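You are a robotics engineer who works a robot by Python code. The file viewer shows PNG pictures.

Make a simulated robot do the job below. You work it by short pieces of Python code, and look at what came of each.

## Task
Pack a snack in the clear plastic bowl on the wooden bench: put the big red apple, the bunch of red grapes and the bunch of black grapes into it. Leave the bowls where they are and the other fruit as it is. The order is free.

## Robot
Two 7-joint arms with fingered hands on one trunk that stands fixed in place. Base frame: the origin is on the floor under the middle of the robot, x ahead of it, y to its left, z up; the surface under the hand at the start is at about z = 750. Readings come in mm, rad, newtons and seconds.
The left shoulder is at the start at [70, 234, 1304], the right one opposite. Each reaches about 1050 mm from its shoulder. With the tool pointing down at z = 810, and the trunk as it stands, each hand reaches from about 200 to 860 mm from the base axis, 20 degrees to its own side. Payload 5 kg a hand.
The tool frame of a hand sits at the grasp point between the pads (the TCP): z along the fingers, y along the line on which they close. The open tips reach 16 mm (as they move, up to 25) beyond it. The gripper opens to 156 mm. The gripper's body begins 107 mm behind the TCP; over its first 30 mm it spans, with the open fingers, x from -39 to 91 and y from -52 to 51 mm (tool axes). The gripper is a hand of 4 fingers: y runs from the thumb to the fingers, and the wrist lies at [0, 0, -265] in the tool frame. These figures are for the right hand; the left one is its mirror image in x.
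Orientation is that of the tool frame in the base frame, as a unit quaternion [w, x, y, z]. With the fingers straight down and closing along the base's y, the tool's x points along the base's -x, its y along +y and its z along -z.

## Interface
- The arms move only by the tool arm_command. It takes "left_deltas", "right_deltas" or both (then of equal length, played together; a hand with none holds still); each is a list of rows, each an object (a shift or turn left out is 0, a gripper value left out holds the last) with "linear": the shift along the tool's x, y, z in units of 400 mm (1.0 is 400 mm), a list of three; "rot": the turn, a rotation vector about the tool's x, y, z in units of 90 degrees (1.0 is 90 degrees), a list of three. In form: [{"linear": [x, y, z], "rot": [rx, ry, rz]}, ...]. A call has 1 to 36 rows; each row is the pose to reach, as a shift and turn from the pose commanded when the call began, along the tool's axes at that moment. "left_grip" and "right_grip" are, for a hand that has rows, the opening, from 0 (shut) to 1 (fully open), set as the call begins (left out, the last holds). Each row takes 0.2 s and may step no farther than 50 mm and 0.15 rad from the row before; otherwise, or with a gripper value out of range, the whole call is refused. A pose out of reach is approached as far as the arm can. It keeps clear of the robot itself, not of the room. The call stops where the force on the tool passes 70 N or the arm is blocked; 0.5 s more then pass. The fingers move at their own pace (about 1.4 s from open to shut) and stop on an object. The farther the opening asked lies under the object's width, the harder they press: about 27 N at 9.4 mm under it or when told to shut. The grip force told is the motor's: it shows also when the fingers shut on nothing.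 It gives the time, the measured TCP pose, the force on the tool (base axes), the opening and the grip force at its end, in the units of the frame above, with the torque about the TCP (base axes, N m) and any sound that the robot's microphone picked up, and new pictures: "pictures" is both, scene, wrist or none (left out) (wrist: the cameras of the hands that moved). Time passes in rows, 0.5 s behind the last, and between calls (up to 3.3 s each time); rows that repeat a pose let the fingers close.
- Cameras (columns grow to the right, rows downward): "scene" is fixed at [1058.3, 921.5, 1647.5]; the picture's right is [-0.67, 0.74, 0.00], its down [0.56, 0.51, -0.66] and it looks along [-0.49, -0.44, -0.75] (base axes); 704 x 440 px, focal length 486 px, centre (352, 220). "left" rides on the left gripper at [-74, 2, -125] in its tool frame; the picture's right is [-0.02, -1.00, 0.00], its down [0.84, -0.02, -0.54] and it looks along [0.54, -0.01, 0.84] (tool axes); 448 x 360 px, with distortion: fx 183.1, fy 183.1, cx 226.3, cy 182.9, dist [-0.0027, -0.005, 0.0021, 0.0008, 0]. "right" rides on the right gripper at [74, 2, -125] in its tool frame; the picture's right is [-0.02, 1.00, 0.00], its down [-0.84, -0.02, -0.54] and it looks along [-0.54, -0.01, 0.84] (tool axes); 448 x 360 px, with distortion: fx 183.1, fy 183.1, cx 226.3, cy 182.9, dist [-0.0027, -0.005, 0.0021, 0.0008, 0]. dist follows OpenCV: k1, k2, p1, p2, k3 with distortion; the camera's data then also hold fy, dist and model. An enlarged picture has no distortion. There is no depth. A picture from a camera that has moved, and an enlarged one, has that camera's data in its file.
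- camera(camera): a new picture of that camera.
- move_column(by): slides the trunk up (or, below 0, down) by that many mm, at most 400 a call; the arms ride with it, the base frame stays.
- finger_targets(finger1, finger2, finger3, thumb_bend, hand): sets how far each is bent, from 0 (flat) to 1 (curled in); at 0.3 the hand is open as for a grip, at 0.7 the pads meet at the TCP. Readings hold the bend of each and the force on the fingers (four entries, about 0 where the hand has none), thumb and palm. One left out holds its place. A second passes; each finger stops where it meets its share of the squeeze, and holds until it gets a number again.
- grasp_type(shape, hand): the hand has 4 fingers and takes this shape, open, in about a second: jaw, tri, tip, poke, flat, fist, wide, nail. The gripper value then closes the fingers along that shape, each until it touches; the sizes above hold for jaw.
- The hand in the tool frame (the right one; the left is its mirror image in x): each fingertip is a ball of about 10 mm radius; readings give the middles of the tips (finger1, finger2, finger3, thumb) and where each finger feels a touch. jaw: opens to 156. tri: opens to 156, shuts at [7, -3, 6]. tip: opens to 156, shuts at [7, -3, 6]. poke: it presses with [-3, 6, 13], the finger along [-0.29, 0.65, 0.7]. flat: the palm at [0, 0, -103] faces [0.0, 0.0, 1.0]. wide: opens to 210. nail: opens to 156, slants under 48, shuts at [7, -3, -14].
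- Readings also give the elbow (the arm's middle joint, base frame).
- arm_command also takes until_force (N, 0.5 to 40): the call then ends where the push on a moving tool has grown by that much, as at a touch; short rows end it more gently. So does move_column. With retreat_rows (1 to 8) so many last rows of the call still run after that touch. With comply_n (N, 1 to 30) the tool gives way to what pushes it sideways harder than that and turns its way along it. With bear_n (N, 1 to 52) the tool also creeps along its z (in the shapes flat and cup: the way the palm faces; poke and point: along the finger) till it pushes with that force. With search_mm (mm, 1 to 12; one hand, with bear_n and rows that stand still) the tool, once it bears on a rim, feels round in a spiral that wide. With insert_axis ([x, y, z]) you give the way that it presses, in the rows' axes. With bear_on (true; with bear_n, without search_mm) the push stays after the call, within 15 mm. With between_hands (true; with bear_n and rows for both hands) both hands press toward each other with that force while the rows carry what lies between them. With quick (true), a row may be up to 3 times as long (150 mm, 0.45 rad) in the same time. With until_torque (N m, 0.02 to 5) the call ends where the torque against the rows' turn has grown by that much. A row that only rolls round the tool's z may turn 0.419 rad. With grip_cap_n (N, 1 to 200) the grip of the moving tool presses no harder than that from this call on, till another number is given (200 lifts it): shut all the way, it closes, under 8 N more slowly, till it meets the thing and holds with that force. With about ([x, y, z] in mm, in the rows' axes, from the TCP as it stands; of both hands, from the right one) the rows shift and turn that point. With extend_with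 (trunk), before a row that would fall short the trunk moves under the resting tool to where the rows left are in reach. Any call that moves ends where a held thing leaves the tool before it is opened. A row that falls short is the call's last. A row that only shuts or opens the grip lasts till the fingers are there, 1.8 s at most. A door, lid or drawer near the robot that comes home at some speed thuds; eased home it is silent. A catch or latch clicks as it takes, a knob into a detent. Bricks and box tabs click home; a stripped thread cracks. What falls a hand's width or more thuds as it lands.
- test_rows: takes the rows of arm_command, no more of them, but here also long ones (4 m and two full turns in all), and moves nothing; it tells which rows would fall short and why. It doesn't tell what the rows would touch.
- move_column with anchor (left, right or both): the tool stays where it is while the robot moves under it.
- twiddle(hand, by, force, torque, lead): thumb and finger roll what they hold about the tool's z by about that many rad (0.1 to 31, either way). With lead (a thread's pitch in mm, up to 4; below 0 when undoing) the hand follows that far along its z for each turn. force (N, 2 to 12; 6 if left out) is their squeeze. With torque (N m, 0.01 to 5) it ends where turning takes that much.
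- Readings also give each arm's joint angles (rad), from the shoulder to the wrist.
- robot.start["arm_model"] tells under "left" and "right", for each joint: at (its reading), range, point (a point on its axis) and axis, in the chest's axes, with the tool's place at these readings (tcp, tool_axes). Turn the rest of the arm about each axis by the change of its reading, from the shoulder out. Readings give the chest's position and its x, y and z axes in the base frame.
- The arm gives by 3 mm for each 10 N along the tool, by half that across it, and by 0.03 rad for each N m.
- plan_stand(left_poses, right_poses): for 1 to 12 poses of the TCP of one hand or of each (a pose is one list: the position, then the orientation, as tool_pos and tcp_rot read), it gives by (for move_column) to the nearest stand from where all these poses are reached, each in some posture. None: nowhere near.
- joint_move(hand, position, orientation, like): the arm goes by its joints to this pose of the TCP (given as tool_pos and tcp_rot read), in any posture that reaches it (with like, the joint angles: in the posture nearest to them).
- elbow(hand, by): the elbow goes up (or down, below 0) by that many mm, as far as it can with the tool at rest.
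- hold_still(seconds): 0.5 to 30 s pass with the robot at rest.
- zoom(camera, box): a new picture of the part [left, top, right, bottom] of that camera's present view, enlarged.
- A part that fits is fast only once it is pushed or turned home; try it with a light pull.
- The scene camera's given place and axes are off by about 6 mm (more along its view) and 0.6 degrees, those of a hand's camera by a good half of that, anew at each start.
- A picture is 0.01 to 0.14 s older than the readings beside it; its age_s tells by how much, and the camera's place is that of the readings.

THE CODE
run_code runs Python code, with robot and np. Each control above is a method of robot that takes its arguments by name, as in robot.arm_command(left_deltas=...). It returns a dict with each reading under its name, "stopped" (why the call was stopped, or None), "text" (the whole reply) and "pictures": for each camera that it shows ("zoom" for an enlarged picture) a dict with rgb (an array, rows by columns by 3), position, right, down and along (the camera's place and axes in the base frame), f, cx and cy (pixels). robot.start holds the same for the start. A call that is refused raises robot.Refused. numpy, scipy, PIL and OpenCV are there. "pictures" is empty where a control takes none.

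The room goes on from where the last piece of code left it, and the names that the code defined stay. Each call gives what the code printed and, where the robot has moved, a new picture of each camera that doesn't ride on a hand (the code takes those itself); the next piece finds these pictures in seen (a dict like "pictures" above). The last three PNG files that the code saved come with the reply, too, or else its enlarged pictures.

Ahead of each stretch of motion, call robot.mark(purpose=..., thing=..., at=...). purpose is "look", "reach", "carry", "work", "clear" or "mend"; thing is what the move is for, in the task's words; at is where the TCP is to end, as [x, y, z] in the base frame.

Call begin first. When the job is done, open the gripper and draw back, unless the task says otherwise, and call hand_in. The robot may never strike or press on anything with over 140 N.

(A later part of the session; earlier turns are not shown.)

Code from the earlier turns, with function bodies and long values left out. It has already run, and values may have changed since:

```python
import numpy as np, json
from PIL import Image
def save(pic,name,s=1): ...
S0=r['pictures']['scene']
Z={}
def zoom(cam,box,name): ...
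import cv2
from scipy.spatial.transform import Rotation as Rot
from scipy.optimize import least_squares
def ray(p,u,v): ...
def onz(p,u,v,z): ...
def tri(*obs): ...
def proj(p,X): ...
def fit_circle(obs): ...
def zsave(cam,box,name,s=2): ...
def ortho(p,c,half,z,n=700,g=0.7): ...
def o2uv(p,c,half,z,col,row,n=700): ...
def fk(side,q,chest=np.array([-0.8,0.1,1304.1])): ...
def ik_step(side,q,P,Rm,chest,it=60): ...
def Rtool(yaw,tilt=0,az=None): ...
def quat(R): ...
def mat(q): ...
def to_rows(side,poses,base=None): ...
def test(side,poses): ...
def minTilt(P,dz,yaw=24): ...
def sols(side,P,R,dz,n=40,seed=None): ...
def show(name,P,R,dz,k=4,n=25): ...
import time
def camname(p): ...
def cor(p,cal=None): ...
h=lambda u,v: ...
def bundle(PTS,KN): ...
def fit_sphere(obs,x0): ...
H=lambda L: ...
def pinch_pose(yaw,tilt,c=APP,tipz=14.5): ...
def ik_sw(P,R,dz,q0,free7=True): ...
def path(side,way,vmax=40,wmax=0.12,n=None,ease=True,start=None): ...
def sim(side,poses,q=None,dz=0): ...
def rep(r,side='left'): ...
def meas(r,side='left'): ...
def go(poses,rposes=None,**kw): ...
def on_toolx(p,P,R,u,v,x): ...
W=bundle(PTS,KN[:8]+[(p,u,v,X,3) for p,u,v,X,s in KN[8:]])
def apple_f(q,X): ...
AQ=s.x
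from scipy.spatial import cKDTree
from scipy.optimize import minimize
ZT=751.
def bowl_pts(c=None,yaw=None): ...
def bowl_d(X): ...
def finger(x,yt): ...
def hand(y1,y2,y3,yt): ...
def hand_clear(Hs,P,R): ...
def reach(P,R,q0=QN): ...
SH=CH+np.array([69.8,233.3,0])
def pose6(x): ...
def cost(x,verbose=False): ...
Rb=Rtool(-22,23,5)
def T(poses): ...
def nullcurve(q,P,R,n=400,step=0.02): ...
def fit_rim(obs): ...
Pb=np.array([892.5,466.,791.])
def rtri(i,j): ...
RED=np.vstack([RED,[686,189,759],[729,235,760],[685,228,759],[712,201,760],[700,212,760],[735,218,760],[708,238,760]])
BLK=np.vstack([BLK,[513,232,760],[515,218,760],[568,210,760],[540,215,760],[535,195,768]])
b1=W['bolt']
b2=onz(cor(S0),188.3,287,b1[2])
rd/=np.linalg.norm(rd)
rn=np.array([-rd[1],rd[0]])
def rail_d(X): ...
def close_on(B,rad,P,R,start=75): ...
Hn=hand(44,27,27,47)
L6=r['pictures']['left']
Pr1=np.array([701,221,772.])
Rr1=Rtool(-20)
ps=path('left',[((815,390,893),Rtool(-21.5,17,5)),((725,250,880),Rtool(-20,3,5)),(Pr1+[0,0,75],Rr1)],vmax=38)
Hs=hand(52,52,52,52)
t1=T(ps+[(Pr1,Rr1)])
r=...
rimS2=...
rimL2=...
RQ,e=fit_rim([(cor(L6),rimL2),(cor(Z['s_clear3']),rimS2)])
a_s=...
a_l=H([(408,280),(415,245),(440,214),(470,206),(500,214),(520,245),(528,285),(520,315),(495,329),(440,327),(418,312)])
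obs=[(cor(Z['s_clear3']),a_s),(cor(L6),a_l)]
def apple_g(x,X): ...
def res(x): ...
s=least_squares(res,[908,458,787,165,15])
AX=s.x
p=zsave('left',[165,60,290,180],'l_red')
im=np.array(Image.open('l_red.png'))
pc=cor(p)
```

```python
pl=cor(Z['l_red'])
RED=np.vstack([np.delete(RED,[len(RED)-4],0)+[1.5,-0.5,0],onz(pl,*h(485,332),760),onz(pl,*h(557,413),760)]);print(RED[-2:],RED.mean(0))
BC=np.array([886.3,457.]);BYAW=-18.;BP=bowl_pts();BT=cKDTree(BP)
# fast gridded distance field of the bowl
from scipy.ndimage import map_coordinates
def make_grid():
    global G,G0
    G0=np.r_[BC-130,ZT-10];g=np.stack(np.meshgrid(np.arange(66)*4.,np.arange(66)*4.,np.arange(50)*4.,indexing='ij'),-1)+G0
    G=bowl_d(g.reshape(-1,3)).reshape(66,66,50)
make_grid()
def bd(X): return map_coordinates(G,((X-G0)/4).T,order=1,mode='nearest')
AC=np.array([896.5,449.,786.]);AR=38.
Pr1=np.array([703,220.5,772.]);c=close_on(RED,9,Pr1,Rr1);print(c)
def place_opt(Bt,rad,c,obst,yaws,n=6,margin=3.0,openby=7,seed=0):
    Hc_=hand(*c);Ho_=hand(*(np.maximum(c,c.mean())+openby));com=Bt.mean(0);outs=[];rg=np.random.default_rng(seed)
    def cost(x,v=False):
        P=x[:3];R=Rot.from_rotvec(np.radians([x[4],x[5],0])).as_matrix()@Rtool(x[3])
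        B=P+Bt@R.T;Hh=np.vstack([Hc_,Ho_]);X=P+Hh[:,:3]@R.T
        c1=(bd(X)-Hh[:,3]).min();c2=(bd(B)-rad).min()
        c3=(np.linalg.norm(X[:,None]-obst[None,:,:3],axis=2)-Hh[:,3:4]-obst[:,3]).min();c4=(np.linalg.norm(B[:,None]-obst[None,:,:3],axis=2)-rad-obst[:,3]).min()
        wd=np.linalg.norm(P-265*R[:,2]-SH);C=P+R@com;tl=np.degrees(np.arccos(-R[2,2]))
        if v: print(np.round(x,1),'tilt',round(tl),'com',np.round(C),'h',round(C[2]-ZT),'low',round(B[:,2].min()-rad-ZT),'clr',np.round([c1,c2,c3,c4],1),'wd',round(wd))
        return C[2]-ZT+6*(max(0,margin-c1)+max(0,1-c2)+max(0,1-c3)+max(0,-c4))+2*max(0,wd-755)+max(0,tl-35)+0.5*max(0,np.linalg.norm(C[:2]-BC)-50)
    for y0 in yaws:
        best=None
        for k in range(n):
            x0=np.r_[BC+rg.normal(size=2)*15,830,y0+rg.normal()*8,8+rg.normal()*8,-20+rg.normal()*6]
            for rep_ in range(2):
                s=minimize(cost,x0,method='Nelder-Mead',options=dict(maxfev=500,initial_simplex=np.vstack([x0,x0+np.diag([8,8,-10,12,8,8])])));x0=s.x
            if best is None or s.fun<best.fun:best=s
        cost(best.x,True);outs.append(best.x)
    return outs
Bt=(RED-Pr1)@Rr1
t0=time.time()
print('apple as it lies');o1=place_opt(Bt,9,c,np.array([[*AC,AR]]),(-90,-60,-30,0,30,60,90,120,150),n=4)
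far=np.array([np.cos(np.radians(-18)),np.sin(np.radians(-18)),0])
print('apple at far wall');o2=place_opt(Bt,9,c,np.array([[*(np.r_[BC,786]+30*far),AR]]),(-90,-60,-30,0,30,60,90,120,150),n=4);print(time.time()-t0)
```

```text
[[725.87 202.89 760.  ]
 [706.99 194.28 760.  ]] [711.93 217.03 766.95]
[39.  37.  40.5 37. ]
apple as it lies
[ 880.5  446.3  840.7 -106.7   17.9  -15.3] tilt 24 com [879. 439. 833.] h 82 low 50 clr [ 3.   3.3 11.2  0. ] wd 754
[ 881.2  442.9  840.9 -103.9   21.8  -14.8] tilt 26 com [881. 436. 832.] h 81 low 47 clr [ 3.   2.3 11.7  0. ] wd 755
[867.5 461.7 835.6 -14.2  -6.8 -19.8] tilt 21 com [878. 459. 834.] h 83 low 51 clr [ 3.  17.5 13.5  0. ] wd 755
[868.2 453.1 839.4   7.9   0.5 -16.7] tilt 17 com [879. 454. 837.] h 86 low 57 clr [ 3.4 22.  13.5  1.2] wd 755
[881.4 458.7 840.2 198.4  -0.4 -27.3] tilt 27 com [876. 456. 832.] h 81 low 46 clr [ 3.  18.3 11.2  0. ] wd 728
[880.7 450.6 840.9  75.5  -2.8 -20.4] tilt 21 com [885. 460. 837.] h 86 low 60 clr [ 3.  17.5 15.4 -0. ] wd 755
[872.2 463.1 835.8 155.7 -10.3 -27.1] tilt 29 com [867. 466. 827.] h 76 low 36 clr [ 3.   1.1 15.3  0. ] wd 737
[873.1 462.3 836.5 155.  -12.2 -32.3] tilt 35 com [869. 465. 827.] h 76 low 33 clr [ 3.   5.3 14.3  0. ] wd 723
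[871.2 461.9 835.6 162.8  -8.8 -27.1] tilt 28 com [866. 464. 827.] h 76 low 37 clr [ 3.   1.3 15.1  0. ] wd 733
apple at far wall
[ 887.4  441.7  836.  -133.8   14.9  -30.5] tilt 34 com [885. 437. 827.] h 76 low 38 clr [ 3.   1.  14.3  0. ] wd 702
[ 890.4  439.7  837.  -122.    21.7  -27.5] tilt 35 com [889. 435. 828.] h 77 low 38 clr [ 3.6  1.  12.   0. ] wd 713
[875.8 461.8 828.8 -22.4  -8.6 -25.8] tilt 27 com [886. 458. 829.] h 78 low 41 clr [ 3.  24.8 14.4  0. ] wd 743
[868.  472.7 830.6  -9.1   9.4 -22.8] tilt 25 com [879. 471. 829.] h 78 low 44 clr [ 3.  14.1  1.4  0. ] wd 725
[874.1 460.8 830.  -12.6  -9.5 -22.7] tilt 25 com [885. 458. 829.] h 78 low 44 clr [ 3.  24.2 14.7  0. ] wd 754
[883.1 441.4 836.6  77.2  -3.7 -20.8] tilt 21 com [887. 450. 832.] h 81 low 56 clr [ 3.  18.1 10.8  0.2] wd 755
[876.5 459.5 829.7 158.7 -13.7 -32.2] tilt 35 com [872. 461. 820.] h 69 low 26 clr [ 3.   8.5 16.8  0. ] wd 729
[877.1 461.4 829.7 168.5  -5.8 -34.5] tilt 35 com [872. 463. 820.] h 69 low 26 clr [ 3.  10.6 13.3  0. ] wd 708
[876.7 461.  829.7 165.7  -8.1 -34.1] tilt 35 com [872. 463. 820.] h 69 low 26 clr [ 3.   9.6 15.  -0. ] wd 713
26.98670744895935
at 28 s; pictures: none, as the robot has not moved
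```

```python
def unit(a): return np.array([np.cos(np.radians(a)),np.sin(np.radians(a)),0.])
def grasp(B,rad,cx,cy,yaw,tilt):
    R=Rtool(yaw,tilt);P=np.array([cx,cy,0.]);lo=min((R@np.array([x,0,6.5]))[2] for x in(-22,22));P[2]=ZT+13-lo
    for _ in range(2):
        c=close_on(B,rad,P,R);P=P+R[:,1]*(max(c[0],c[1])-max(c[2],c[3]))/2
    c=close_on(B,rad,P,R);w=c.max()+8;Hs=hand(w,w,w,w)
    return P,R,c,round((rail_d(P+Hs[:,:3]@R.T)-Hs[:,3]).min(),1)
GR={}
for cx,yaw,tilt in [(703,-20,0),(692,-10,0),(692,-20,0),(695,-15,18),(703,-20,18),(703,-20,-18),(712,-25,-18)]:
    g=grasp(RED,9,cx,220,yaw,tilt);GR[(cx,yaw,tilt)]=g;print((cx,yaw,tilt),np.round(g[0]),g[2],g[3],np.round((RED.mean(0)-g[0])@g[1]))
t0=time.time()
ACc=np.r_[BC,786]+36*unit(-63)
for key in [(703,-20,0),(695,-15,18),(703,-20,-18)]:
    P,R,c,_=GR[key];print(key)
    place_opt((RED-P)@R,9,c,np.array([[*ACc,AR]]),(-100,-60,-20,27,70,117,160,207),n=3)
print(time.time()-t0)
```

```text
(703, -20, 0) [703. 220. 770.] [39.5 37.5 39.5 37. ] 10.1 [-9. -0.  4.]
(692, -10, 0) [692. 220. 770.] [35.  39.5 30.  39.5] 10.8 [-20.   1.   4.]
(692, -20, 0) [692. 220. 770.] [40.5 40.  29.  40.5] 15.9 [-20.   4.   4.]
(695, -15, 18) [695. 220. 777.] [31.  41.5 35.  41.5] 15.7 [-13.   1.  15.]
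(703, -20, 18) [702. 218. 777.] [39.5 39.  40.  33.5] 12.6 [-6.  2. 12.]
(703, -20, -18) [703. 220. 777.] [40.  10.  40.5 38. ] 5.4 [-12.   1.   7.]
(712, -25, -18) [710. 216. 777.] [43.  25.5 42.5 32.5] 3.0 [-4.  1.  9.]
(703, -20, 0)
[904.  483.5 835.4 -88.4   3.1 -26.6] tilt 27 com [906. 474. 832.] h 81 low 49 clr [3.  3.8 4.4 0. ] wd 755
[900.5 491.1 830.4 -72.4  27.2 -21.1] tilt 34 com [905. 484. 824.] h 73 low 46 clr [3.2 1.1 2.7 0. ] wd 755
[869.3 469.7 831.7 -23.3  -0.9 -18.6] tilt 19 com [878. 466. 831.] h 80 low 49 clr [ 3.  13.4  1.   2.7] wd 755
[884.6 430.2 838.5  67.4  -9.4 -22.2] tilt 24 com [890. 438. 835.] h 84 low 58 clr [ 3.3  7.5 15.   0. ] wd 755
[875.9 456.5 830.1 171.7 -13.3 -27. ] tilt 30 com [869. 457. 822.] h 71 low 35 clr [ 3.   7.4  8.  -0. ] wd 745
[877.1 458.  827.9 153.1 -17.1 -26.7] tilt 32 com [872. 461. 820.] h 69 low 29 clr [3.  5.9 7.4 0. ] wd 755
[877.4 462.4 831.  174.8  -5.5 -21.9] tilt 23 com [870. 463. 824.] h 73 low 39 clr [ 3.   6.4  1.6 -0. ] wd 754
[878.5 462.6 831.7 176.   -6.3 -22.3] tilt 23 com [871. 463. 825.] h 74 low 40 clr [3.  8.2 2.9 0.2] wd 755
(695, -15, 18)
[894.7 497.3 835.1 -56.2  28.9 -19.7] tilt 35 com [908. 495. 821.] h 70 low 37 clr [ 3.7  1.   1.  14.8] wd 755
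[901.6 491.2 830.3 -72.1  23.5 -24.7] tilt 34 com [913. 485. 815.] h 64 low 30 clr [3. 1. 1. 0.] wd 744
[864.3 475.2 837.4 -21.4   9.5 -14.7] tilt 17 com [880. 474. 826.] h 75 low 52 clr [ 3.  10.   1.2  0. ] wd 755
[878.1 468.3 837.4 166.5   0.2 -20.3] tilt 20 com [871. 470. 819.] h 68 low 22 clr [ 6.   6.5  2.  -0. ] wd 754
[877.5 464.2 833.4 139.5 -10.  -25.2] tilt 27 com [874. 469. 814.] h 63 low 14 clr [ 3.  10.6  8.   0. ] wd 749
[872.  468.2 833.6 151.5  -3.9 -26.9] tilt 27 com [868. 472. 815.] h 64 low 14 clr [3.  4.6 4.8 0. ] wd 729
[868.4 470.7 833.6 162.6   2.8 -28.4] tilt 29 com [864. 474. 815.] h 64 low 14 clr [3.  1.  1.  0.1] wd 711
[869.1 469.1 833.9 163.8   2.7 -29.1] tilt 29 com [865. 473. 815.] h 64 low 13 clr [ 3.   3.   1.3 -0. ] wd 709
(703, -20, -18)
[902.9 484.3 836.7 -95.8   7.5 -25.8] tilt 27 com [906. 473. 829.] h 78 low 46 clr [ 3.   1.5 11.3  0. ] wd 752
[896.6 486.9 835.3 -71.7  28.8 -19.7] tilt 35 com [904. 480. 826.] h 75 low 44 clr [3.  1.1 3.3 0. ] wd 755
[869.2 470.7 831.7 -22.2  -1.  -18.7] tilt 19 com [882. 467. 829.] h 78 low 36 clr [ 3.2 22.3  1.   0. ] wd 755
[901.2 483.9 822.8  68.8  27.9 -21.1] tilt 35 com [906. 497. 824.] h 73 low 26 clr [3.6 1.  1.1 0.5] wd 755
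[903.7 483.3 822.3  66.8  28.2 -23. ] tilt 36 com [909. 496. 824.] h 73 low 25 clr [3.  1.  1.  0.8] wd 750
[877.9 458.1 838.7 171.8 -18.6 -29.7] tilt 35 com [871. 456. 827.] h 76 low 51 clr [ 3.   5.9 16.3  0. ] wd 747
[876.6 476.3 836.7 178.    9.8 -29.8] tilt 31 com [869. 478. 825.] h 74 low 45 clr [3. 1. 1. 0.] wd 707
[877.  476.2 837.  174.4   9.2 -33.6] tilt 35 com [871. 478. 825.] h 74 low 42 clr [3. 1. 1. 0.] wd 695
43.65331435203552
at 28 s; pictures: none, as the robot has not moved
```

```python
def wall_sdf(X):
    Rz=Rot.from_euler('z',BYAW,degrees=True).as_matrix()[:2,:2];D=(X[...,:2]-BC)@Rz;a=(np.abs(D)**3).sum(-1)**(1/3)+1e-6
    g=np.sign(D)*(D/a[...,None])**2;gn=np.linalg.norm(g,axis=-1)+1e-9;hh=X[...,2]-ZT
    aw=60.5+0.21*np.minimum(hh,80);dr=(aw-a)/gn;nr=-(g/gn[...,None])@Rz.T
    n=np.concatenate([nr*0.979,np.full(a.shape+(1,),0.205)],-1);d=dr*0.979
    ab=hh>80;dd=np.hypot(np.maximum(dr,0),hh-80)+1e-9
    n2=np.concatenate([nr*(np.maximum(dr,0)/dd)[...,None],((hh-80)/dd)[...,None]],-1)
    return np.where(ab,dd,d),np.where(ab[...,None],n2,n)
def simulate(bodies,mu,T_=0.9,dt=3e-4):
    """bodies: list of dict(S (N,k,3) world sphere centres mm, r (k,), m). returns final centres"""
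    N=len(mu);st_=[]
    for b in bodies:
        c=b['S'].mean(1);L=b['S']-c[:,None];I=b['m']*(np.einsum('nki,nki->n',L,L)[:,None,None]*np.eye(3)-np.einsum('nki,nkj->nij',L,L))/L.shape[1]+0.4*b['m']*np.mean(b['r']**2)*np.eye(3)
        st_.append(dict(c=c.copy(),L=L,R=np.tile(np.eye(3),(N,1,1)),v=np.zeros((N,3)),w=np.zeros((N,3)),Ii=np.linalg.inv(I),m=b['m'],r=b['r']))
    hist={};k=2500.;cn=6.;kt=1500.
    def contact(key,pen,n,vrel,ni):
        pass
    for it in range(int(T_/dt)):
        for s in st_: s['A']=np.einsum('nij,nkj->nki',s['R'],s['L']);s['X']=s['c'][:,None]+s['A'];s['F']=np.tile([0,0,-9810.*s['m']],(N,1));s['T']=np.zeros((N,3))
        def apply(key,shape,idx,pen,n,pt,sa,sb):
            Hh=hist.get(key);Hn_=np.zeros(shape+(3,));i=idx[0]
            if len(i):
                v=sa['v'][i]+np.cross(sa['w'][i],pt-sa['c'][i])
                if sb: v=v-sb['v'][i]-np.cross(sb['w'][i],pt-sb['c'][i])
                vn=(v*n).sum(1);fn=np.maximum(0,k*pen-cn*vn);vt=v-vn[:,None]*n
                u=(Hh[idx] if Hh is not None else 0)+vt*dt;u=u-(u*n).sum(1)[:,None]*n;ft=-kt*u-2*vt;mg=np.linalg.norm(ft,axis=1)+1e-9;sc_=np.minimum(1,mu[i]*fn/mg)
                ft*=sc_[:,None];Hn_[idx]=u*sc_[:,None];f=fn[:,None]*n+ft
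                np.add.at(sa['F'],i,f);np.add.at(sa['T'],i,np.cross(pt-sa['c'][i],f))
                if sb: np.add.at(sb['F'],i,-f);np.add.at(sb['T'],i,np.cross(pt-sb['c'][i],-f))
            hist[key]=Hn_
        for a,s in enumerate(st_):
            d,n=wall_sdf(s['X']);pen=s['r']-d;idx=np.nonzero(pen>0);apply((a,'w'),pen.shape,idx,pen[idx],n[idx],s['X'][idx]-n[idx]*s['r'][idx[1]][:,None],s,None)
            pen=s['r']-(s['X'][...,2]-ZT-3);idx=np.nonzero(pen>0);n=np.tile([0,0,1.],(len(idx[0]),1));apply((a,'f'),pen.shape,idx,pen[idx],n,s['X'][idx]-n*s['r'][idx[1]][:,None],s,None)
            for b in range(a):
                o=st_[b];D=s['X'][:,:,None]-o['X'][:,None];d=np.sqrt((D*D).sum(-1));pen=s['r'][:,None]+o['r']-d;idx=np.nonzero(pen>0);n=D[idx]/d[idx][:,None]
                apply((a,b),pen.shape,idx,pen[idx],n,s['X'][idx[0],idx[1]]-n*s['r'][idx[1]][:,None],s,o)
        for s in st_:
            s['v']+=s['F']/s['m']*dt;s['w']+=np.einsum('nij,njk,nlk,nl->ni',s['R'],s['Ii'],s['R'],s['T'])*dt;s['w']*=1-3*dt
            s['c']+=s['v']*dt;s['R']=Rot.from_rotvec(s['w']*dt).as_matrix()@s['R']
    return [s['X'] for s in st_]
aax=np.cos(np.radians(18))*unit(154)+[0,0,np.sin(np.radians(18))]
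APS=np.array([AC+[0,0,3.5]+4*aax,AC+[0,0,3.5]-14*aax]);APR=np.array([36.,26.5]);APS[:,2]-=(APS[:,2]-APR).min()-ZT-3
def lowest(Bt,rad,c,obst,R,cxy,margin=3.0,openby=7):
    Hh=np.vstack([hand(*c),hand(*(np.maximum(c,c.mean())+openby))]);com=Bt.mean(0);Hw=Hh[:,:3]@R.T;Bw=Bt@R.T;last=None
    for z in np.arange(ZT+125,ZT+25,-2.):
        P=np.r_[cxy,z]-R@com;X=P+Hw;B=P+Bw
        if (bd(X)-Hh[:,3]).min()<margin or (bd(B)-rad).min()<0.5 or (np.linalg.norm(X[:,None]-obst[None,:,:3],axis=2)-Hh[:,3:4]-obst[:,3]).min()<1 or (np.linalg.norm(B[:,None]-obst[None,:,:3],axis=2)-rad-obst[:,3]).min()<0: break
        last=P
    return last
def Rx(x): return Rot.from_rotvec(np.radians([x[1],x[2],0])).as_matrix()@Rtool(x[0])
obst=np.c_[APS,APR+1];cand=[];rg=np.random.default_rng(1);t0=time.time()
keys=[(703,-20,0),(695,-15,18),(703,-20,18)]
while time.time()-t0<25:
    key=keys[rg.integers(3)];P,R,c,_=GR[key];Bt=(RED-P)@R
    x=(rg.uniform(-85,200),rg.uniform(-25,35),rg.uniform(-38,-3));Rp=Rx(x)
    if -Rp[2,2]<np.cos(np.radians(38)):continue
    cxy=BC+unit(rg.uniform(30,260))[:2]*rg.uniform(15,50)
    if np.linalg.norm(np.r_[cxy,835]-Rp@Bt.mean(0)-265*Rp[:,2]-SH)>755:continue
    Pp=lowest(Bt,9,c,obst,Rp,cxy)
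    if Pp is None:continue
    cand.append((key,x,Pp,Rp,Pp+Bt@Rp.T))
hh=np.array([c_[4].mean(0)[2]-ZT for c_ in cand]);print(len(cand),np.percentile(hh,[0,1,5,25,50]))
```

```text
3725 [ 77.  87.  95. 103. 109.]
at 28 s; pictures: none, as the robot has not moved
```

```python
off=np.array([np.linalg.norm(c_[4].mean(0)[:2]-AC[:2]) for c_ in cand])
sel=np.argsort(hh-0.45*off)[:110];t0=time.time()
S=np.array([cand[i][4] for i in sel]);S=np.concatenate([S,S]);mu=np.r_[np.full(len(sel),0.45),np.full(len(sel),0.9)]
Xa,Xb=simulate([dict(S=np.tile(APS,(len(S),1,1)),r=APR,m=0.1),dict(S=S,r=np.full(len(RED),9.),m=0.07)],mu,T_=0.8,dt=4e-4);print(time.time()-t0)
n=len(sel);hf=(Xb.mean(1)[:,2]-ZT).reshape(2,n);top=(Xb[:,:,2].max(1)+9-ZT).reshape(2,n)
for j in np.argsort(hf.sum(0))[:30]:
    k_,x,Pp,Rp,B=cand[sel[j]];print(k_,np.round(x),'com',np.round(B.mean(0)-np.r_[BC,ZT]),'low',round(B[:,2].min()-9-ZT),'-> h',np.round(hf[:,j]),'top',np.round(top[:,j]),'apple',np.round(Xa[n+j,0,:2]-BC))
print(np.percentile(hf,[10,50,90],axis=1))
```

```text
21.3640615940094
(695, -15, 18) [147.  12. -28.] com [-11.  24.  91.] low 46 -> h [32. 30.] top [79. 69.] apple [ 14. -30.]
(703, -20, 18) [173.   4. -28.] com [-27.   9.  85.] low 35 -> h [32. 30.] top [79. 56.] apple [ 13. -37.]
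(703, -20, 18) [172.  10. -32.] com [-23.  17.  89.] low 37 -> h [32. 32.] top [79. 63.] apple [ 13. -37.]
(695, -15, 18) [148.  -5. -30.] com [-13.  35.  85.] low 34 -> h [32. 32.] top [79. 79.] apple [ 11. -31.]
(703, -20, 18) [175.  10. -20.] com [-21.   3.  87.] low 41 -> h [32. 32.] top [79. 79.] apple [ 11. -23.]
(703, -20, 0) [146.  -2. -31.] com [-1. 34. 93.] low 52 -> h [32. 32.] top [79. 79.] apple [ 15. -31.]
(703, -20, 0) [179.  14. -23.] com [-18.  20.  91.] low 53 -> h [32. 33.] top [79. 79.] apple [ 13. -35.]
(695, -15, 18) [119.   5. -27.] com [ 0. 30. 89.] low 49 -> h [32. 32.] top [79. 79.] apple [ 16. -29.]
(703, -20, 18) [154.   3. -28.] com [-20.  29.  85.] low 36 -> h [32. 33.] top [79. 79.] apple [ 14. -24.]
(695, -15, 18) [197.  12. -21.] com [-34.  -1.  87.] low 39 -> h [32. 33.] top [79. 79.] apple [  7. -35.]
(703, -20, 0) [178.  15. -32.] com [-20.  23.  93.] low 49 -> h [33. 32.] top [78. 79.] apple [ 11. -28.]
(695, -15, 18) [142.   8. -25.] com [-15.  21.  87.] low 44 -> h [32. 33.] top [79. 71.] apple [ 14. -37.]
(703, -20, 18) [193.   8. -22.] com [-21.  23.  93.] low 46 -> h [33. 33.] top [71. 79.] apple [ 12. -26.]
(703, -20, 18) [176.   7. -26.] com [-33.   5.  89.] low 40 -> h [32. 33.] top [79. 81.] apple [ 13. -18.]
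(703, -20, 0) [192.   8. -22.] com [-17.  11.  89.] low 53 -> h [33. 32.] top [76. 79.] apple [ 10. -29.]
(703, -20, 18) [183.  13. -18.] com [-25.  -3.  89.] low 43 -> h [33. 32.] top [80. 79.] apple [  8. -32.]
(703, -20, 0) [177.   4. -19.] com [-23.  14.  87.] low 54 -> h [33. 33.] top [81. 79.] apple [ 11. -14.]
(695, -15, 18) [187.   0. -33.] com [-38.   2.  93.] low 42 -> h [32. 33.] top [79. 82.] apple [16. -8.]
(695, -15, 18) [ 12.   7. -11.] com [-33.  32.  97.] low 76 -> h [32. 34.] top [79. 83.] apple [ 13. -31.]
(703, -20, 18) [186.  14. -35.] com [-40.   7.  97.] low 43 -> h [32. 34.] top [79. 83.] apple [ 12. -36.]
(695, -15, 18) [-10.   5. -14.] com [-23.  40.  99.] low 79 -> h [33. 33.] top [83. 80.] apple [ 11. -24.]
(695, -15, 18) [150.   4. -32.] com [ 1. 34. 93.] low 43 -> h [32. 34.] top [79. 78.] apple [10. -3.]
(703, -20, 18) [159.   4. -30.] com [ 1. 41. 91.] low 41 -> h [32. 34.] top [75. 78.] apple [ 14. -13.]
(695, -15, 18) [137.   1. -27.] com [-4. 39. 85.] low 39 -> h [32. 35.] top [79. 79.] apple [ 19. -35.]
(703, -20, 18) [185.  -4. -21.] com [-29.   0.  87.] low 43 -> h [32. 35.] top [79. 84.] apple [ 12. -13.]
(703, -20, 18) [ 25.   6. -15.] com [-35.  33. 101.] low 82 -> h [33. 35.] top [81. 82.] apple [ 10. -37.]
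(703, -20, 18) [178.   6. -31.] com [-21.  43.  97.] low 45 -> h [35. 33.] top [79. 80.] apple [ 13. -24.]
(695, -15, 18) [167.  24. -19.] com [-3. 39. 95.] low 52 -> h [32. 36.] top [74. 81.] apple [ 14. -28.]
(703, -20, 18) [175.   2. -25.] com [-31.   6.  83.] low 35 -> h [32. 36.] top [79. 85.] apple [16. -7.]
(695, -15, 18) [ 45.  17. -10.] com [-28.  31.  97.] low 77 -> h [32. 36.] top [78. 79.] apple [ 11. -23.]
[[32.46 32.51]
 [32.74 46.39]
 [37.26 58.79]]
at 28 s; pictures: none, as the robot has not moved
```

```python
def release_opt(Bt,rad,c,obst,yaw,cdir,n=3,seed=0,woff=0.5,margin=3.0,openby=7,yawtol=20,tmax=35,dirtol=8,verbose=True):
    Hh=np.vstack([hand(*c),hand(*(np.maximum(c,c.mean())+openby))]);com=Bt.mean(0);rg=np.random.default_rng(seed);u=unit(cdir)[:2];v=unit(cdir+90)[:2]
    def cost(x,vb=False):
        P=x[:3];R=Rx(x[3:]);B=P+Bt@R.T;X=P+Hh[:,:3]@R.T
        c1=(bd(X)-Hh[:,3]).min();c2=(bd(B)-rad).min()
        c3=(np.linalg.norm(X[:,None]-obst[None,:,:3],axis=2)-Hh[:,3:4]-obst[:,3]).min();c4=(np.linalg.norm(B[:,None]-obst[None,:,:3],axis=2)-rad-obst[:,3]).min()
        wd=np.linalg.norm(P-265*R[:,2]-SH);C=P+R@com;tl=np.degrees(np.arccos(-R[2,2]));o=(C[:2]-BC)@u;l=(C[:2]-BC)@v
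        if vb: print('  ',np.round(x,1),'tilt',round(tl),'com',np.round(C-np.r_[BC,ZT]),'low',round(B[:,2].min()-rad-ZT),'clr',np.round([c1,c2,c3,c4],1),'wd',round(wd))
        return C[2]-ZT-woff*min(o,38)+6*(max(0,margin-c1)+max(0,0.5-c2)+max(0,1-c3)+max(0,-c4))+2*max(0,wd-755)+max(0,tl-tmax)+max(0,abs(l)-dirtol)+max(0,o-42)+max(0,abs(x[3]-yaw)-yawtol)
    best=None
    for k in range(n):
        x0=np.r_[BC+25*u+rg.normal(size=2)*6,845,yaw+rg.normal()*6,8+rg.normal()*8,-20+rg.normal()*6]
        for _ in range(3):
            s=minimize(cost,x0,method='Nelder-Mead',options=dict(maxfev=400,initial_simplex=np.vstack([x0,x0+np.diag([8,8,-10,10,8,8])])));x0=s.x
        if best is None or s.fun<best.fun:best=s
    if verbose:cost(best.x,True)
    return best.x[:3],Rx(best.x[3:])
def jitter(B,rg,n):
    c=B.mean(0);return np.array([c+[*rg.normal(size=2)*2,2]+(B-c)@Rot.from_rotvec(rg.normal(size=3)*0.03).as_matrix() for _ in range(n)])
GR[(703,-20,15)]=grasp(RED,9,703,220,-20,15);GR[(703,-20,-15)]=grasp(RED,9,703,220,-20,-15)
fam=[((703,-20,0),-18,80),((703,-20,15),-18,80),((703,-20,-15),-18,80),((703,-20,0),27,120),((703,-20,0),72,160),((703,-20,0),-75,150),((703,-20,15),-70,110),((703,-20,15),162,80),((703,-20,15),150,110),((703,-20,15),117,140),((703,-20,15),72,160)]
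S=[];REL=[];nj=8;rg=np.random.default_rng(2)
for key,yaw,cd in fam:
    P,R,c,_=GR[key];Bt=(RED-P)@R;print(key,yaw,cd,end='');Pp,Rp=release_opt(Bt,9,c,obst,yaw,cd,n=2);REL.append((Pp,Rp));S.append(jitter(Pp+Bt@Rp.T,rg,nj))
S=np.concatenate(S);mu=np.tile(np.linspace(0.4,1.0,nj),len(fam))
Xa,Xb=simulate([dict(S=np.tile(APS,(len(S),1,1)),r=APR,m=0.1),dict(S=S,r=np.full(len(RED),9.),m=0.07)],mu,T_=0.9,dt=4e-4)
for i,f in enumerate(fam): print(f,np.round(Xb[i*nj:(i+1)*nj].mean(1)[:,2]-ZT))
def topview(sets,size=220):
    im=np.full((size,size,3),230,np.uint8);f=lambda X:(int(size/2-(X[1]-BC[1])*1.1),int(size/2-(X[0]-BC[0])*1.1))
    for X in BP[np.abs(BP[:,2]-ZT-83)<0.01][:240:2]: cv2.circle(im,f(X),1,(90,90,90),-1)
    al=[(X,r,col) for Xs,rs,col in sets for X,r in zip(Xs,np.broadcast_to(rs,len(Xs)))]
    for X,r,col in sorted(al,key=lambda a:a[0][2]+a[1]*0.5):
        k=np.clip(0.35+(X[2]+r-ZT)/110,0,1.2);cv2.circle(im,f(X),int(r*1.1),tuple(int(min(255,v*k)) for v in col),-1);cv2.circle(im,f(X),int(r*1.1),(0,0,0),1)
    return im
Image.fromarray(np.vstack([np.hstack([topview([(Xa[i*nj+j],APR,(240,120,60)),(Xb[i*nj+j],9,(220,30,60))],180) for i in range(len(fam))]) for j in (1,3,5,7)])).save('sim.png')
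```

```text
(703, -20, 0) -18 80   [878.2 497.3 849.9 -13.6  10.5 -18.9] tilt 22 com [ 2. 38. 98.] low 67 clr [3.  6.1 1.  1.6] wd 755
(703, -20, 15) -18 80   [875.  495.  849.4 -17.4   9.3 -18.4] tilt 21 com [-1. 39. 90.] low 65 clr [3.  4.6 1.1 0.9] wd 755
(703, -20, -15) -18 80   [872.5 498.8 849.  -23.5   7.9 -20. ] tilt 22 com [-1. 39. 95.] low 56 clr [3.  0.5 2.  1.2] wd 749
(703, -20, 0) 27 120   [872.1 471.5 843.4  13.    3.2 -18. ] tilt 18 com [-4. 17. 92.] low 62 clr [ 3.  18.5  8.2 -0. ] wd 755
(703, -20, 0) 72 160   [875.5 454.6 845.1  86.5   6.5 -16.7] tilt 18 com [-9.  7. 92.] low 65 clr [ 3.  19.1 16.7  0.3] wd 755
(703, -20, 0) -75 150   [871.4 466.  849.4 -91.3  15.8 -14.3] tilt 21 com [-14.   1.  92.] low 66 clr [ 3.  19.  12.4  0. ] wd 755
(703, -20, 15) -70 110   [874.3 492.  854.7 -50.   15.3 -16.4] tilt 22 com [-4. 33. 94.] low 68 clr [ 3.  10.3  5.6  2.3] wd 755
(703, -20, 15) 162 80   [887.5 494.  849.4 160.5   8.8 -21.4] tilt 23 com [-1. 40. 86.] low 42 clr [3. 6. 1. 0.] wd 755
(703, -20, 15) 150 110   [866.3 486.7 845.8 160.2  11.1 -32.2] tilt 34 com [-20.  33.  82.] low 33 clr [3.  0.5 1.  1. ] wd 689
(703, -20, 15) 117 140   [865.7 480.  851.8 137.  -10.3 -22.4] tilt 25 com [-22.  24.  88.] low 41 clr [ 3.   0.5 23.3 11.3] wd 755
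(703, -20, 15) 72 160   [871.6 456.6 848.3  85.3   6.5 -15.9] tilt 17 com [-12.   8.  87.] low 60 clr [ 3.  16.2 17.2  0.1] wd 755
((703, -20, 0), -18, 80) [20. 34. 31. 34. 50. 50. 50. 41.]
((703, -20, 15), -18, 80) [30. 36. 35. 33. 36. 34. 50. 34.]
((703, -20, -15), -18, 80) [20. 32. 33. 37. 44. 34. 38. 43.]
((703, -20, 0), 27, 120) [30. 31. 31. 28. 33. 36. 31. 33.]
((703, -20, 0), 72, 160) [33. 38. 46. 46. 52. 56. 51. 54.]
((703, -20, 0), -75, 150) [45. 45. 49. 46. 48. 48. 50. 49.]
((703, -20, 15), -70, 110) [33. 46. 34. 74. 51. 80. 47. 73.]
((703, -20, 15), 162, 80) [32. 33. 34. 37. 35. 35. 39. 43.]
((703, -20, 15), 150, 110) [33. 46. 33. 33. 32. 32. 51. 32.]
((703, -20, 15), 117, 140) [32. 32. 32. 32. 51. 37. 44. 54.]
((703, -20, 15), 72, 160) [34. 33. 35. 35. 44. 42. 48. 50.]
at 28 s; pictures: sim.png
```

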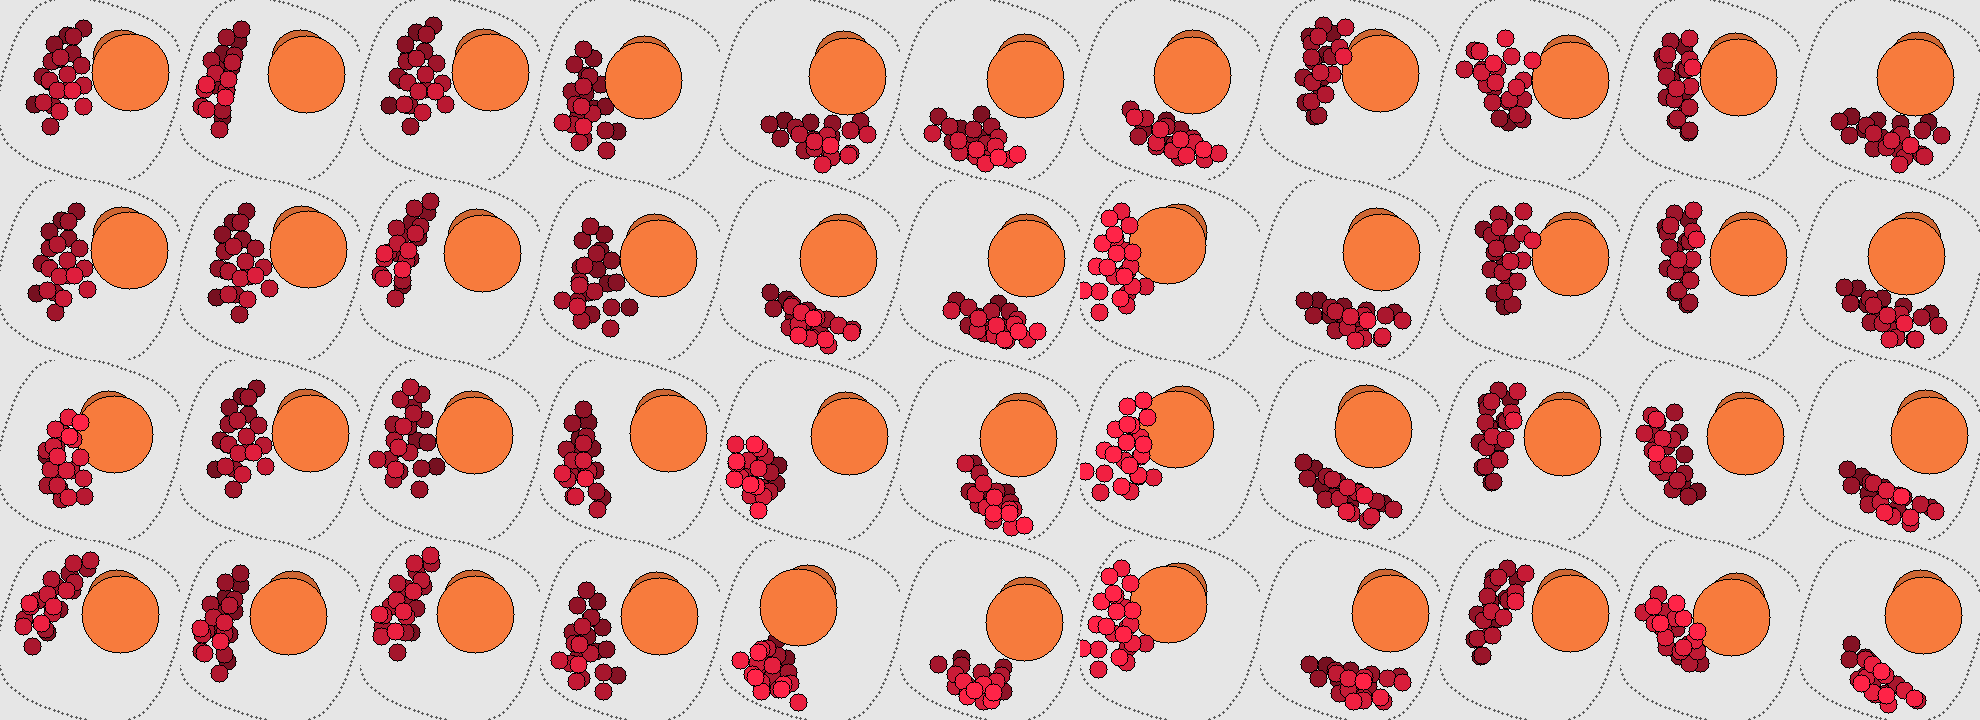

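```python
def grasp_low(B,rad,lx,ly,yaw,tilt,z=ZT+13):
    R=Rtool(yaw,tilt);P=np.array([lx,ly,z])-R@np.array([22,0,6.5])
    for _ in range(2):
        c=close_on(B,rad,P,R);P=P+R[:,1]*(c[1]-c[2])/2
    c=close_on(B,rad,P,R);w=c.max()+8;Hs=hand(w,w,w,w);X=P+Hs[:,:3]@R.T
    return P,R,c,round((rail_d(X)-Hs[:,3]).min(),1),round((X[:,2]-Hs[:,3]).min()-ZT,1)
for tilt in (25,35,45):
    g=grasp_low(RED,9,699,219,-3,tilt);print(tilt,np.round(g[0]),g[2],g[3],g[4]);GR[('low',tilt)]=g
    P,R,c=g[:3];c=np.maximum(c,22);Bt=(RED-P)@R
    for yaw,cd in [(-18,70),(-60,60),(-80,117),(27,40),(72,100),(117,117),(162,90),(162,130),(200,150)]:
        print(yaw,cd,end='');release_opt(Bt,9,c,obst,yaw,cd,n=2,woff=0.2,dirtol=15)
```

```text
25 [716. 215. 779.] [30.5 41.5 41.5 13.5] 0.2 2.5
-18 70   [891.  490.1 848.5 -24.8   7.2 -22.6] tilt 24 com [ 1. 40. 87.] low 64 clr [3.  0.5 1.  1.5] wd 754
-60 60   [892.2 488.2 849.  -44.5   0.7 -24.8] tilt 25 com [ 5. 39. 87.] low 64 clr [4.9 0.5 1.  0. ] wd 755
-80 117   [886.5 478.6 854.5 -60.   -2.8 -25.7] tilt 26 com [ 2. 30. 93.] low 69 clr [ 3.2  9.1 10.2  0. ] wd 748
27 40   [909.2 482.  850.   30.4   4.1 -27.3] tilt 28 com [20. 23. 87.] low 64 clr [ 3.   0.5 10.8  0. ] wd 755
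72 100   [888.4 483.5 846.4  78.1   4.3 -22.3] tilt 23 com [ 2. 19. 85.] low 53 clr [ 3.   0.9 10.9  0. ] wd 755
117 117   [876.4 482.4 848.2  97.1  15.6 -16.3] tilt 23 com [-8. 19. 86.] low 58 clr [ 3.   3.5 14.5  0.1] wd 755
162 90   [860.3 494.2 850.  180.4  13.8 -13.8] tilt 20 com [-15.  37.  92.] low 47 clr [3.7 1.1 1.  7.5] wd 755
162 130   [860.  486.7 844.5 159.   11.2 -13.9] tilt 18 com [-16.  27.  86.] low 44 clr [3.  0.5 1.  0. ] wd 755
200 150   [850.4 464.3 847.5 196.4  20.1  -8.7] tilt 22 com [-26.  11.  90.] low 45 clr [3.  1.4 1.  0.1] wd 755
35 [713. 215. 782.] [ 9.5 41.5 41.5 12.5] 7.3 2.5
-18 70   [887.7 490.9 848.3 -28.3   6.2 -27. ] tilt 28 com [-0. 41. 84.] low 56 clr [3.2 1.2 1.  0. ] wd 736
-60 60   [892.8 492.  848.2 -47.2  -2.1 -28.3] tilt 28 com [ 7. 43. 84.] low 56 clr [3.8 0.5 1.  0. ] wd 748
-80 117   [877.7 490.1 862.1 -60.  -12.  -27.1] tilt 30 com [-6. 40. 98.] low 72 clr [ 3.   7.5 24.9 -0. ] wd 755
27 40   [905.1 483.9 850.2  29.    2.5 -26.9] tilt 27 com [16. 24. 85.] low 59 clr [3.  0.5 9.3 0. ] wd 755
72 100   [886.5 485.8 846.3  83.    6.8 -21.2] tilt 22 com [ 2. 21. 82.] low 46 clr [ 3.   0.5 11.4  0. ] wd 755
117 117   [876.6 486.6 848.9 112.3  19.5 -15.9] tilt 25 com [-4. 24. 85.] low 49 clr [3.  0.5 6.2 0. ] wd 755
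162 90   [865.1 497.6 847.1 154.   11.  -15.8] tilt 19 com [-10.  37.  86.] low 39 clr [3.  1.5 1.  2.9] wd 755
162 130   [855.4 486.2 844.9 164.1  13.1 -12.3] tilt 18 com [-20.  27.  84.] low 37 clr [3.  0.8 1.  0. ] wd 755
200 150   [850.1 474.8 846.4 180.   15.5 -10. ] tilt 18 com [-25.  19.  86.] low 38 clr [3.  0.5 1.8 0. ] wd 755
45 [710. 216. 784.] [ 9.5 41.5 41.5  9.5] 14.1 2.5
-18 70   [886.9 493.3 847.8 -38.    1.6 -29.7] tilt 30 com [ 1. 44. 81.] low 48 clr [3.  1.8 1.  0. ] wd 732
-60 60   [893.1 493.1 847.9 -40.   -0.5 -33.9] tilt 34 com [ 8. 44. 81.] low 51 clr [3.1 0.5 1.  0. ] wd 726
-80 117   [881.2 486.3 856.3 -60.   24.6 -17.2] tilt 30 com [-6. 44. 96.] low 45 clr [ 4.6 14.2  1.  -0. ] wd 750
27 40   [908.5 484.3 850.3  25.7   1.4 -28.2] tilt 28 com [20. 24. 82.] low 51 clr [ 3.   0.5  9.4 -0. ] wd 755
72 100   [887.6 487.9 846.8  81.7   9.3 -20.9] tilt 23 com [ 4. 23. 81.] low 40 clr [ 3.   0.5 12.4  0. ] wd 755
117 117   [876.  485.8 847.2 101.1  20.6 -15.5] tilt 26 com [-6. 23. 80.] low 43 clr [ 3.   0.6 12.   0. ] wd 755
162 90   [861.4 495.1 846.2 157.7  11.6 -14.7] tilt 19 com [-12.  35.  84.] low 32 clr [3.  5.6 1.  1.1] wd 755
162 130   [853.9 486.2 845.6 165.1  13.  -12.1] tilt 18 com [-20.  28.  83.] low 31 clr [3.  5.8 2.2 0. ] wd 755
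200 150   [846.8 474.  846.7 180.   17.9  -8.7] tilt 20 com [-27.  19.  84.] low 33 clr [3.  2.2 1.7 0. ] wd 755
at 28 s; pictures: none, as the robot has not moved
```

```python
print('leaf tip',tri((cor(Z['s_black']),*o2uv(Z['s_black'],(555,235),90,770,338,347)),(cor(Z['r_black']),*o2uv(Z['r_black'],(555,235),90,770,368,392)),(cor(Z['l_black']),*o2uv(Z['l_black'],(555,235),90,770,353,372))))
LEAF=np.array([[500,253,770],[512,249,771],[524,245,772],[535,238,772],[499,240,772]])
BLK2=np.vstack([BLK,LEAF]);BR2=np.r_[np.full(len(BLK),9.5),np.full(len(LEAF),6.)]
GB={k:grasp(BLK,9.5,545,210,8,k) for k in (0,15,-15)}
for k,g in GB.items(): print(k,np.round(g[0]),g[2])
t0=time.time();S1=[];S2=[];SA_=[];lab=[];rg=np.random.default_rng(3)
for fi in (1,3,7):
    for j in (1,3,7):
        i=fi*nj+j;ob=np.vstack([np.c_[Xa[i],APR+1],np.c_[Xb[i],np.full(len(RED),9.)]])
        for tk,yaw,cd in ((0,72,185),(15,72,185),(15,100,200),(0,-80,185),(0,0,90)):
            P,R,c,_=GB[tk];Bt=(BLK2-P)@R;Pp,Rp=release_opt(Bt,9,c,ob,yaw,cd,n=1,dirtol=15,verbose=False);B=Pp+Bt@Rp.T
            S2.append(jitter(B,rg,3));S1.append(np.tile(Xb[i],(3,1,1)));SA_.append(np.tile(Xa[i],(3,1,1)));lab.append((fam[fi],j,tk,yaw,cd,np.round(B.mean(0)-np.r_[BC,ZT])))
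S2=np.concatenate(S2);print(time.time()-t0)
```

```text
leaf tip (array([549.02, 228.41, 765.09]), [0.6, 0.6, 0.5])
0 [545. 210. 770.] [40.5 41.5 41.5 41. ]
15 [545. 209. 776.] [33.5 42.  39.5 42. ]
-15 [545. 210. 776.] [40.5 33.  33.5 40.5]
32.940773010253906
at 28 s; pictures: none, as the robot has not moved
```

```python
t0=time.time();mu2=np.tile([0.45,0.7,1.0],len(lab))
Ya,Yb,Yc=simulate([dict(S=np.concatenate(SA_),r=APR,m=0.1),dict(S=np.concatenate(S1),r=np.full(len(RED),9.),m=0.07),dict(S=S2,r=BR2,m=0.08)],mu2,T_=0.7,dt=4e-4);print(time.time()-t0)
for i,l in enumerate(lab): print(l,np.round(Yc[3*i:3*i+3,:len(BLK)].mean(1)[:,2]-ZT))
Image.fromarray(np.vstack([np.hstack([topview([(Ya[(a*5+b)*3+1],APR,(240,120,60)),(Yb[(a*5+b)*3+1],9,(220,30,60)),(Yc[(a*5+b)*3+1],BR2,(90,110,220))],180) for a in range(9)]) for b in range(5)])).save('sim.png')
```

```text
23.386143922805786
(((703, -20, 15), -18, 80), 1, 0, 72, 185, array([-20., -13.,  96.])) [59. 86. 60.]
(((703, -20, 15), -18, 80), 1, 15, 72, 185, array([-20., -17.,  87.])) [69. 75. 76.]
(((703, -20, 15), -18, 80), 1, 15, 100, 200, array([-27., -12.,  96.])) [56. 53. 90.]
(((703, -20, 15), -18, 80), 1, 0, -80, 185, array([-14.,  -2., 101.])) [42. 44. 40.]
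(((703, -20, 15), -18, 80), 1, 0, 0, 90, array([-3., 39., 94.])) [82. 83. 81.]
(((703, -20, 15), -18, 80), 3, 0, 72, 185, array([-20., -13.,  96.])) [61. 85. 83.]
(((703, -20, 15), -18, 80), 3, 15, 72, 185, array([-25.,  -9.,  94.])) [61. 80. 85.]
(((703, -20, 15), -18, 80), 3, 15, 100, 200, array([-22., -11.,  91.])) [70. 69. 88.]
(((703, -20, 15), -18, 80), 3, 0, -80, 185, array([-11.,  -4.,  99.])) [49. 53. 51.]
(((703, -20, 15), -18, 80), 3, 0, 0, 90, array([-10.,  38.,  93.])) [64. 72. 73.]
(((703, -20, 15), -18, 80), 7, 0, 72, 185, array([-20., -13.,  96.])) [62. 83. 60.]
(((703, -20, 15), -18, 80), 7, 15, 72, 185, array([-20., -16.,  86.])) [81. 82. 80.]
(((703, -20, 15), -18, 80), 7, 15, 100, 200, array([-24., -14.,  95.])) [73. 56. 75.]
(((703, -20, 15), -18, 80), 7, 0, -80, 185, array([-11.,  -4.,  99.])) [48. 39. 48.]
(((703, -20, 15), -18, 80), 7, 0, 0, 90, array([-6., 38., 96.])) [75. 77. 88.]
(((703, -20, 0), 27, 120), 1, 0, 72, 185, array([-20., -13.,  96.])) [84. 85. 85.]
(((703, -20, 0), 27, 120), 1, 15, 72, 185, array([-20., -14.,  85.])) [81. 79. 81.]
(((703, -20, 0), 27, 120), 1, 15, 100, 200, array([-20., -14.,  91.])) [86. 85. 87.]
(((703, -20, 0), 27, 120), 1, 0, -80, 185, array([-11.,  -4.,  99.])) [57. 64. 65.]
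(((703, -20, 0), 27, 120), 1, 0, 0, 90, array([-1., 32., 96.])) [70. 70. 71.]
(((703, -20, 0), 27, 120), 3, 0, 72, 185, array([-20., -13.,  96.])) [78. 77. 80.]
(((703, -20, 0), 27, 120), 3, 15, 72, 185, array([-22., -11.,  91.])) [79. 77. 77.]
(((703, -20, 0), 27, 120), 3, 15, 100, 200, array([-20., -12.,  91.])) [79. 80. 80.]
(((703, -20, 0), 27, 120), 3, 0, -80, 185, array([-14.,  -2., 101.])) [58. 73. 64.]
(((703, -20, 0), 27, 120), 3, 0, 0, 90, array([ 4., 30., 94.])) [65. 66. 67.]
(((703, -20, 0), 27, 120), 7, 0, 72, 185, array([-20., -13.,  96.])) [79. 80. 81.]
(((703, -20, 0), 27, 120), 7, 15, 72, 185, array([-21.,  -9.,  89.])) [67. 75. 74.]
(((703, -20, 0), 27, 120), 7, 15, 100, 200, array([-22., -10.,  92.])) [81. 80. 82.]
(((703, -20, 0), 27, 120), 7, 0, -80, 185, array([-11.,  -4.,  99.])) [62. 64. 65.]
(((703, -20, 0), 27, 120), 7, 0, 0, 90, array([-15.,  41.,  96.])) [60. 74. 72.]
(((703, -20, 15), 162, 80), 1, 0, 72, 185, array([-20., -13.,  96.])) [51. 53. 70.]
(((703, -20, 15), 162, 80), 1, 15, 72, 185, array([-22., -11.,  91.])) [51. 78. 74.]
(((703, -20, 15), 162, 80), 1, 15, 100, 200, array([-20., -12.,  91.])) [51. 56. 73.]
(((703, -20, 15), 162, 80), 1, 0, -80, 185, array([-11.,  -4.,  99.])) [46. 43. 45.]
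(((703, -20, 15), 162, 80), 1, 0, 0, 90, array([-14.,  38.,  95.])) [74. 75. 76.]
(((703, -20, 15), 162, 80), 3, 0, 72, 185, array([-27.,  -8., 102.])) [76. 77. 73.]
(((703, -20, 15), 162, 80), 3, 15, 72, 185, array([-24., -15.,  94.])) [74. 76. 86.]
(((703, -20, 15), 162, 80), 3, 15, 100, 200, array([-23., -12.,  94.])) [80. 42. 88.]
(((703, -20, 15), 162, 80), 3, 0, -80, 185, array([-12.,  -5., 102.])) [59. 57. 66.]
(((703, -20, 15), 162, 80), 3, 0, 0, 90, array([-2., 40., 94.])) [55. 61. 68.]
(((703, -20, 15), 162, 80), 7, 0, 72, 185, array([-31.,  -8., 105.])) [72. 69. 38.]
(((703, -20, 15), 162, 80), 7, 15, 72, 185, array([-30.,  -4.,  99.])) [69. 81. 45.]
(((703, -20, 15), 162, 80), 7, 15, 100, 200, array([-20., -16., 100.])) [47. 90. 91.]
(((703, -20, 15), 162, 80), 7, 0, -80, 185, array([-18.,  -3., 108.])) [42. 62. 67.]
(((703, -20, 15), 162, 80), 7, 0, 0, 90, array([ 2., 19., 84.])) [39. 41. 42.]
at 28 s; pictures: sim.png
```

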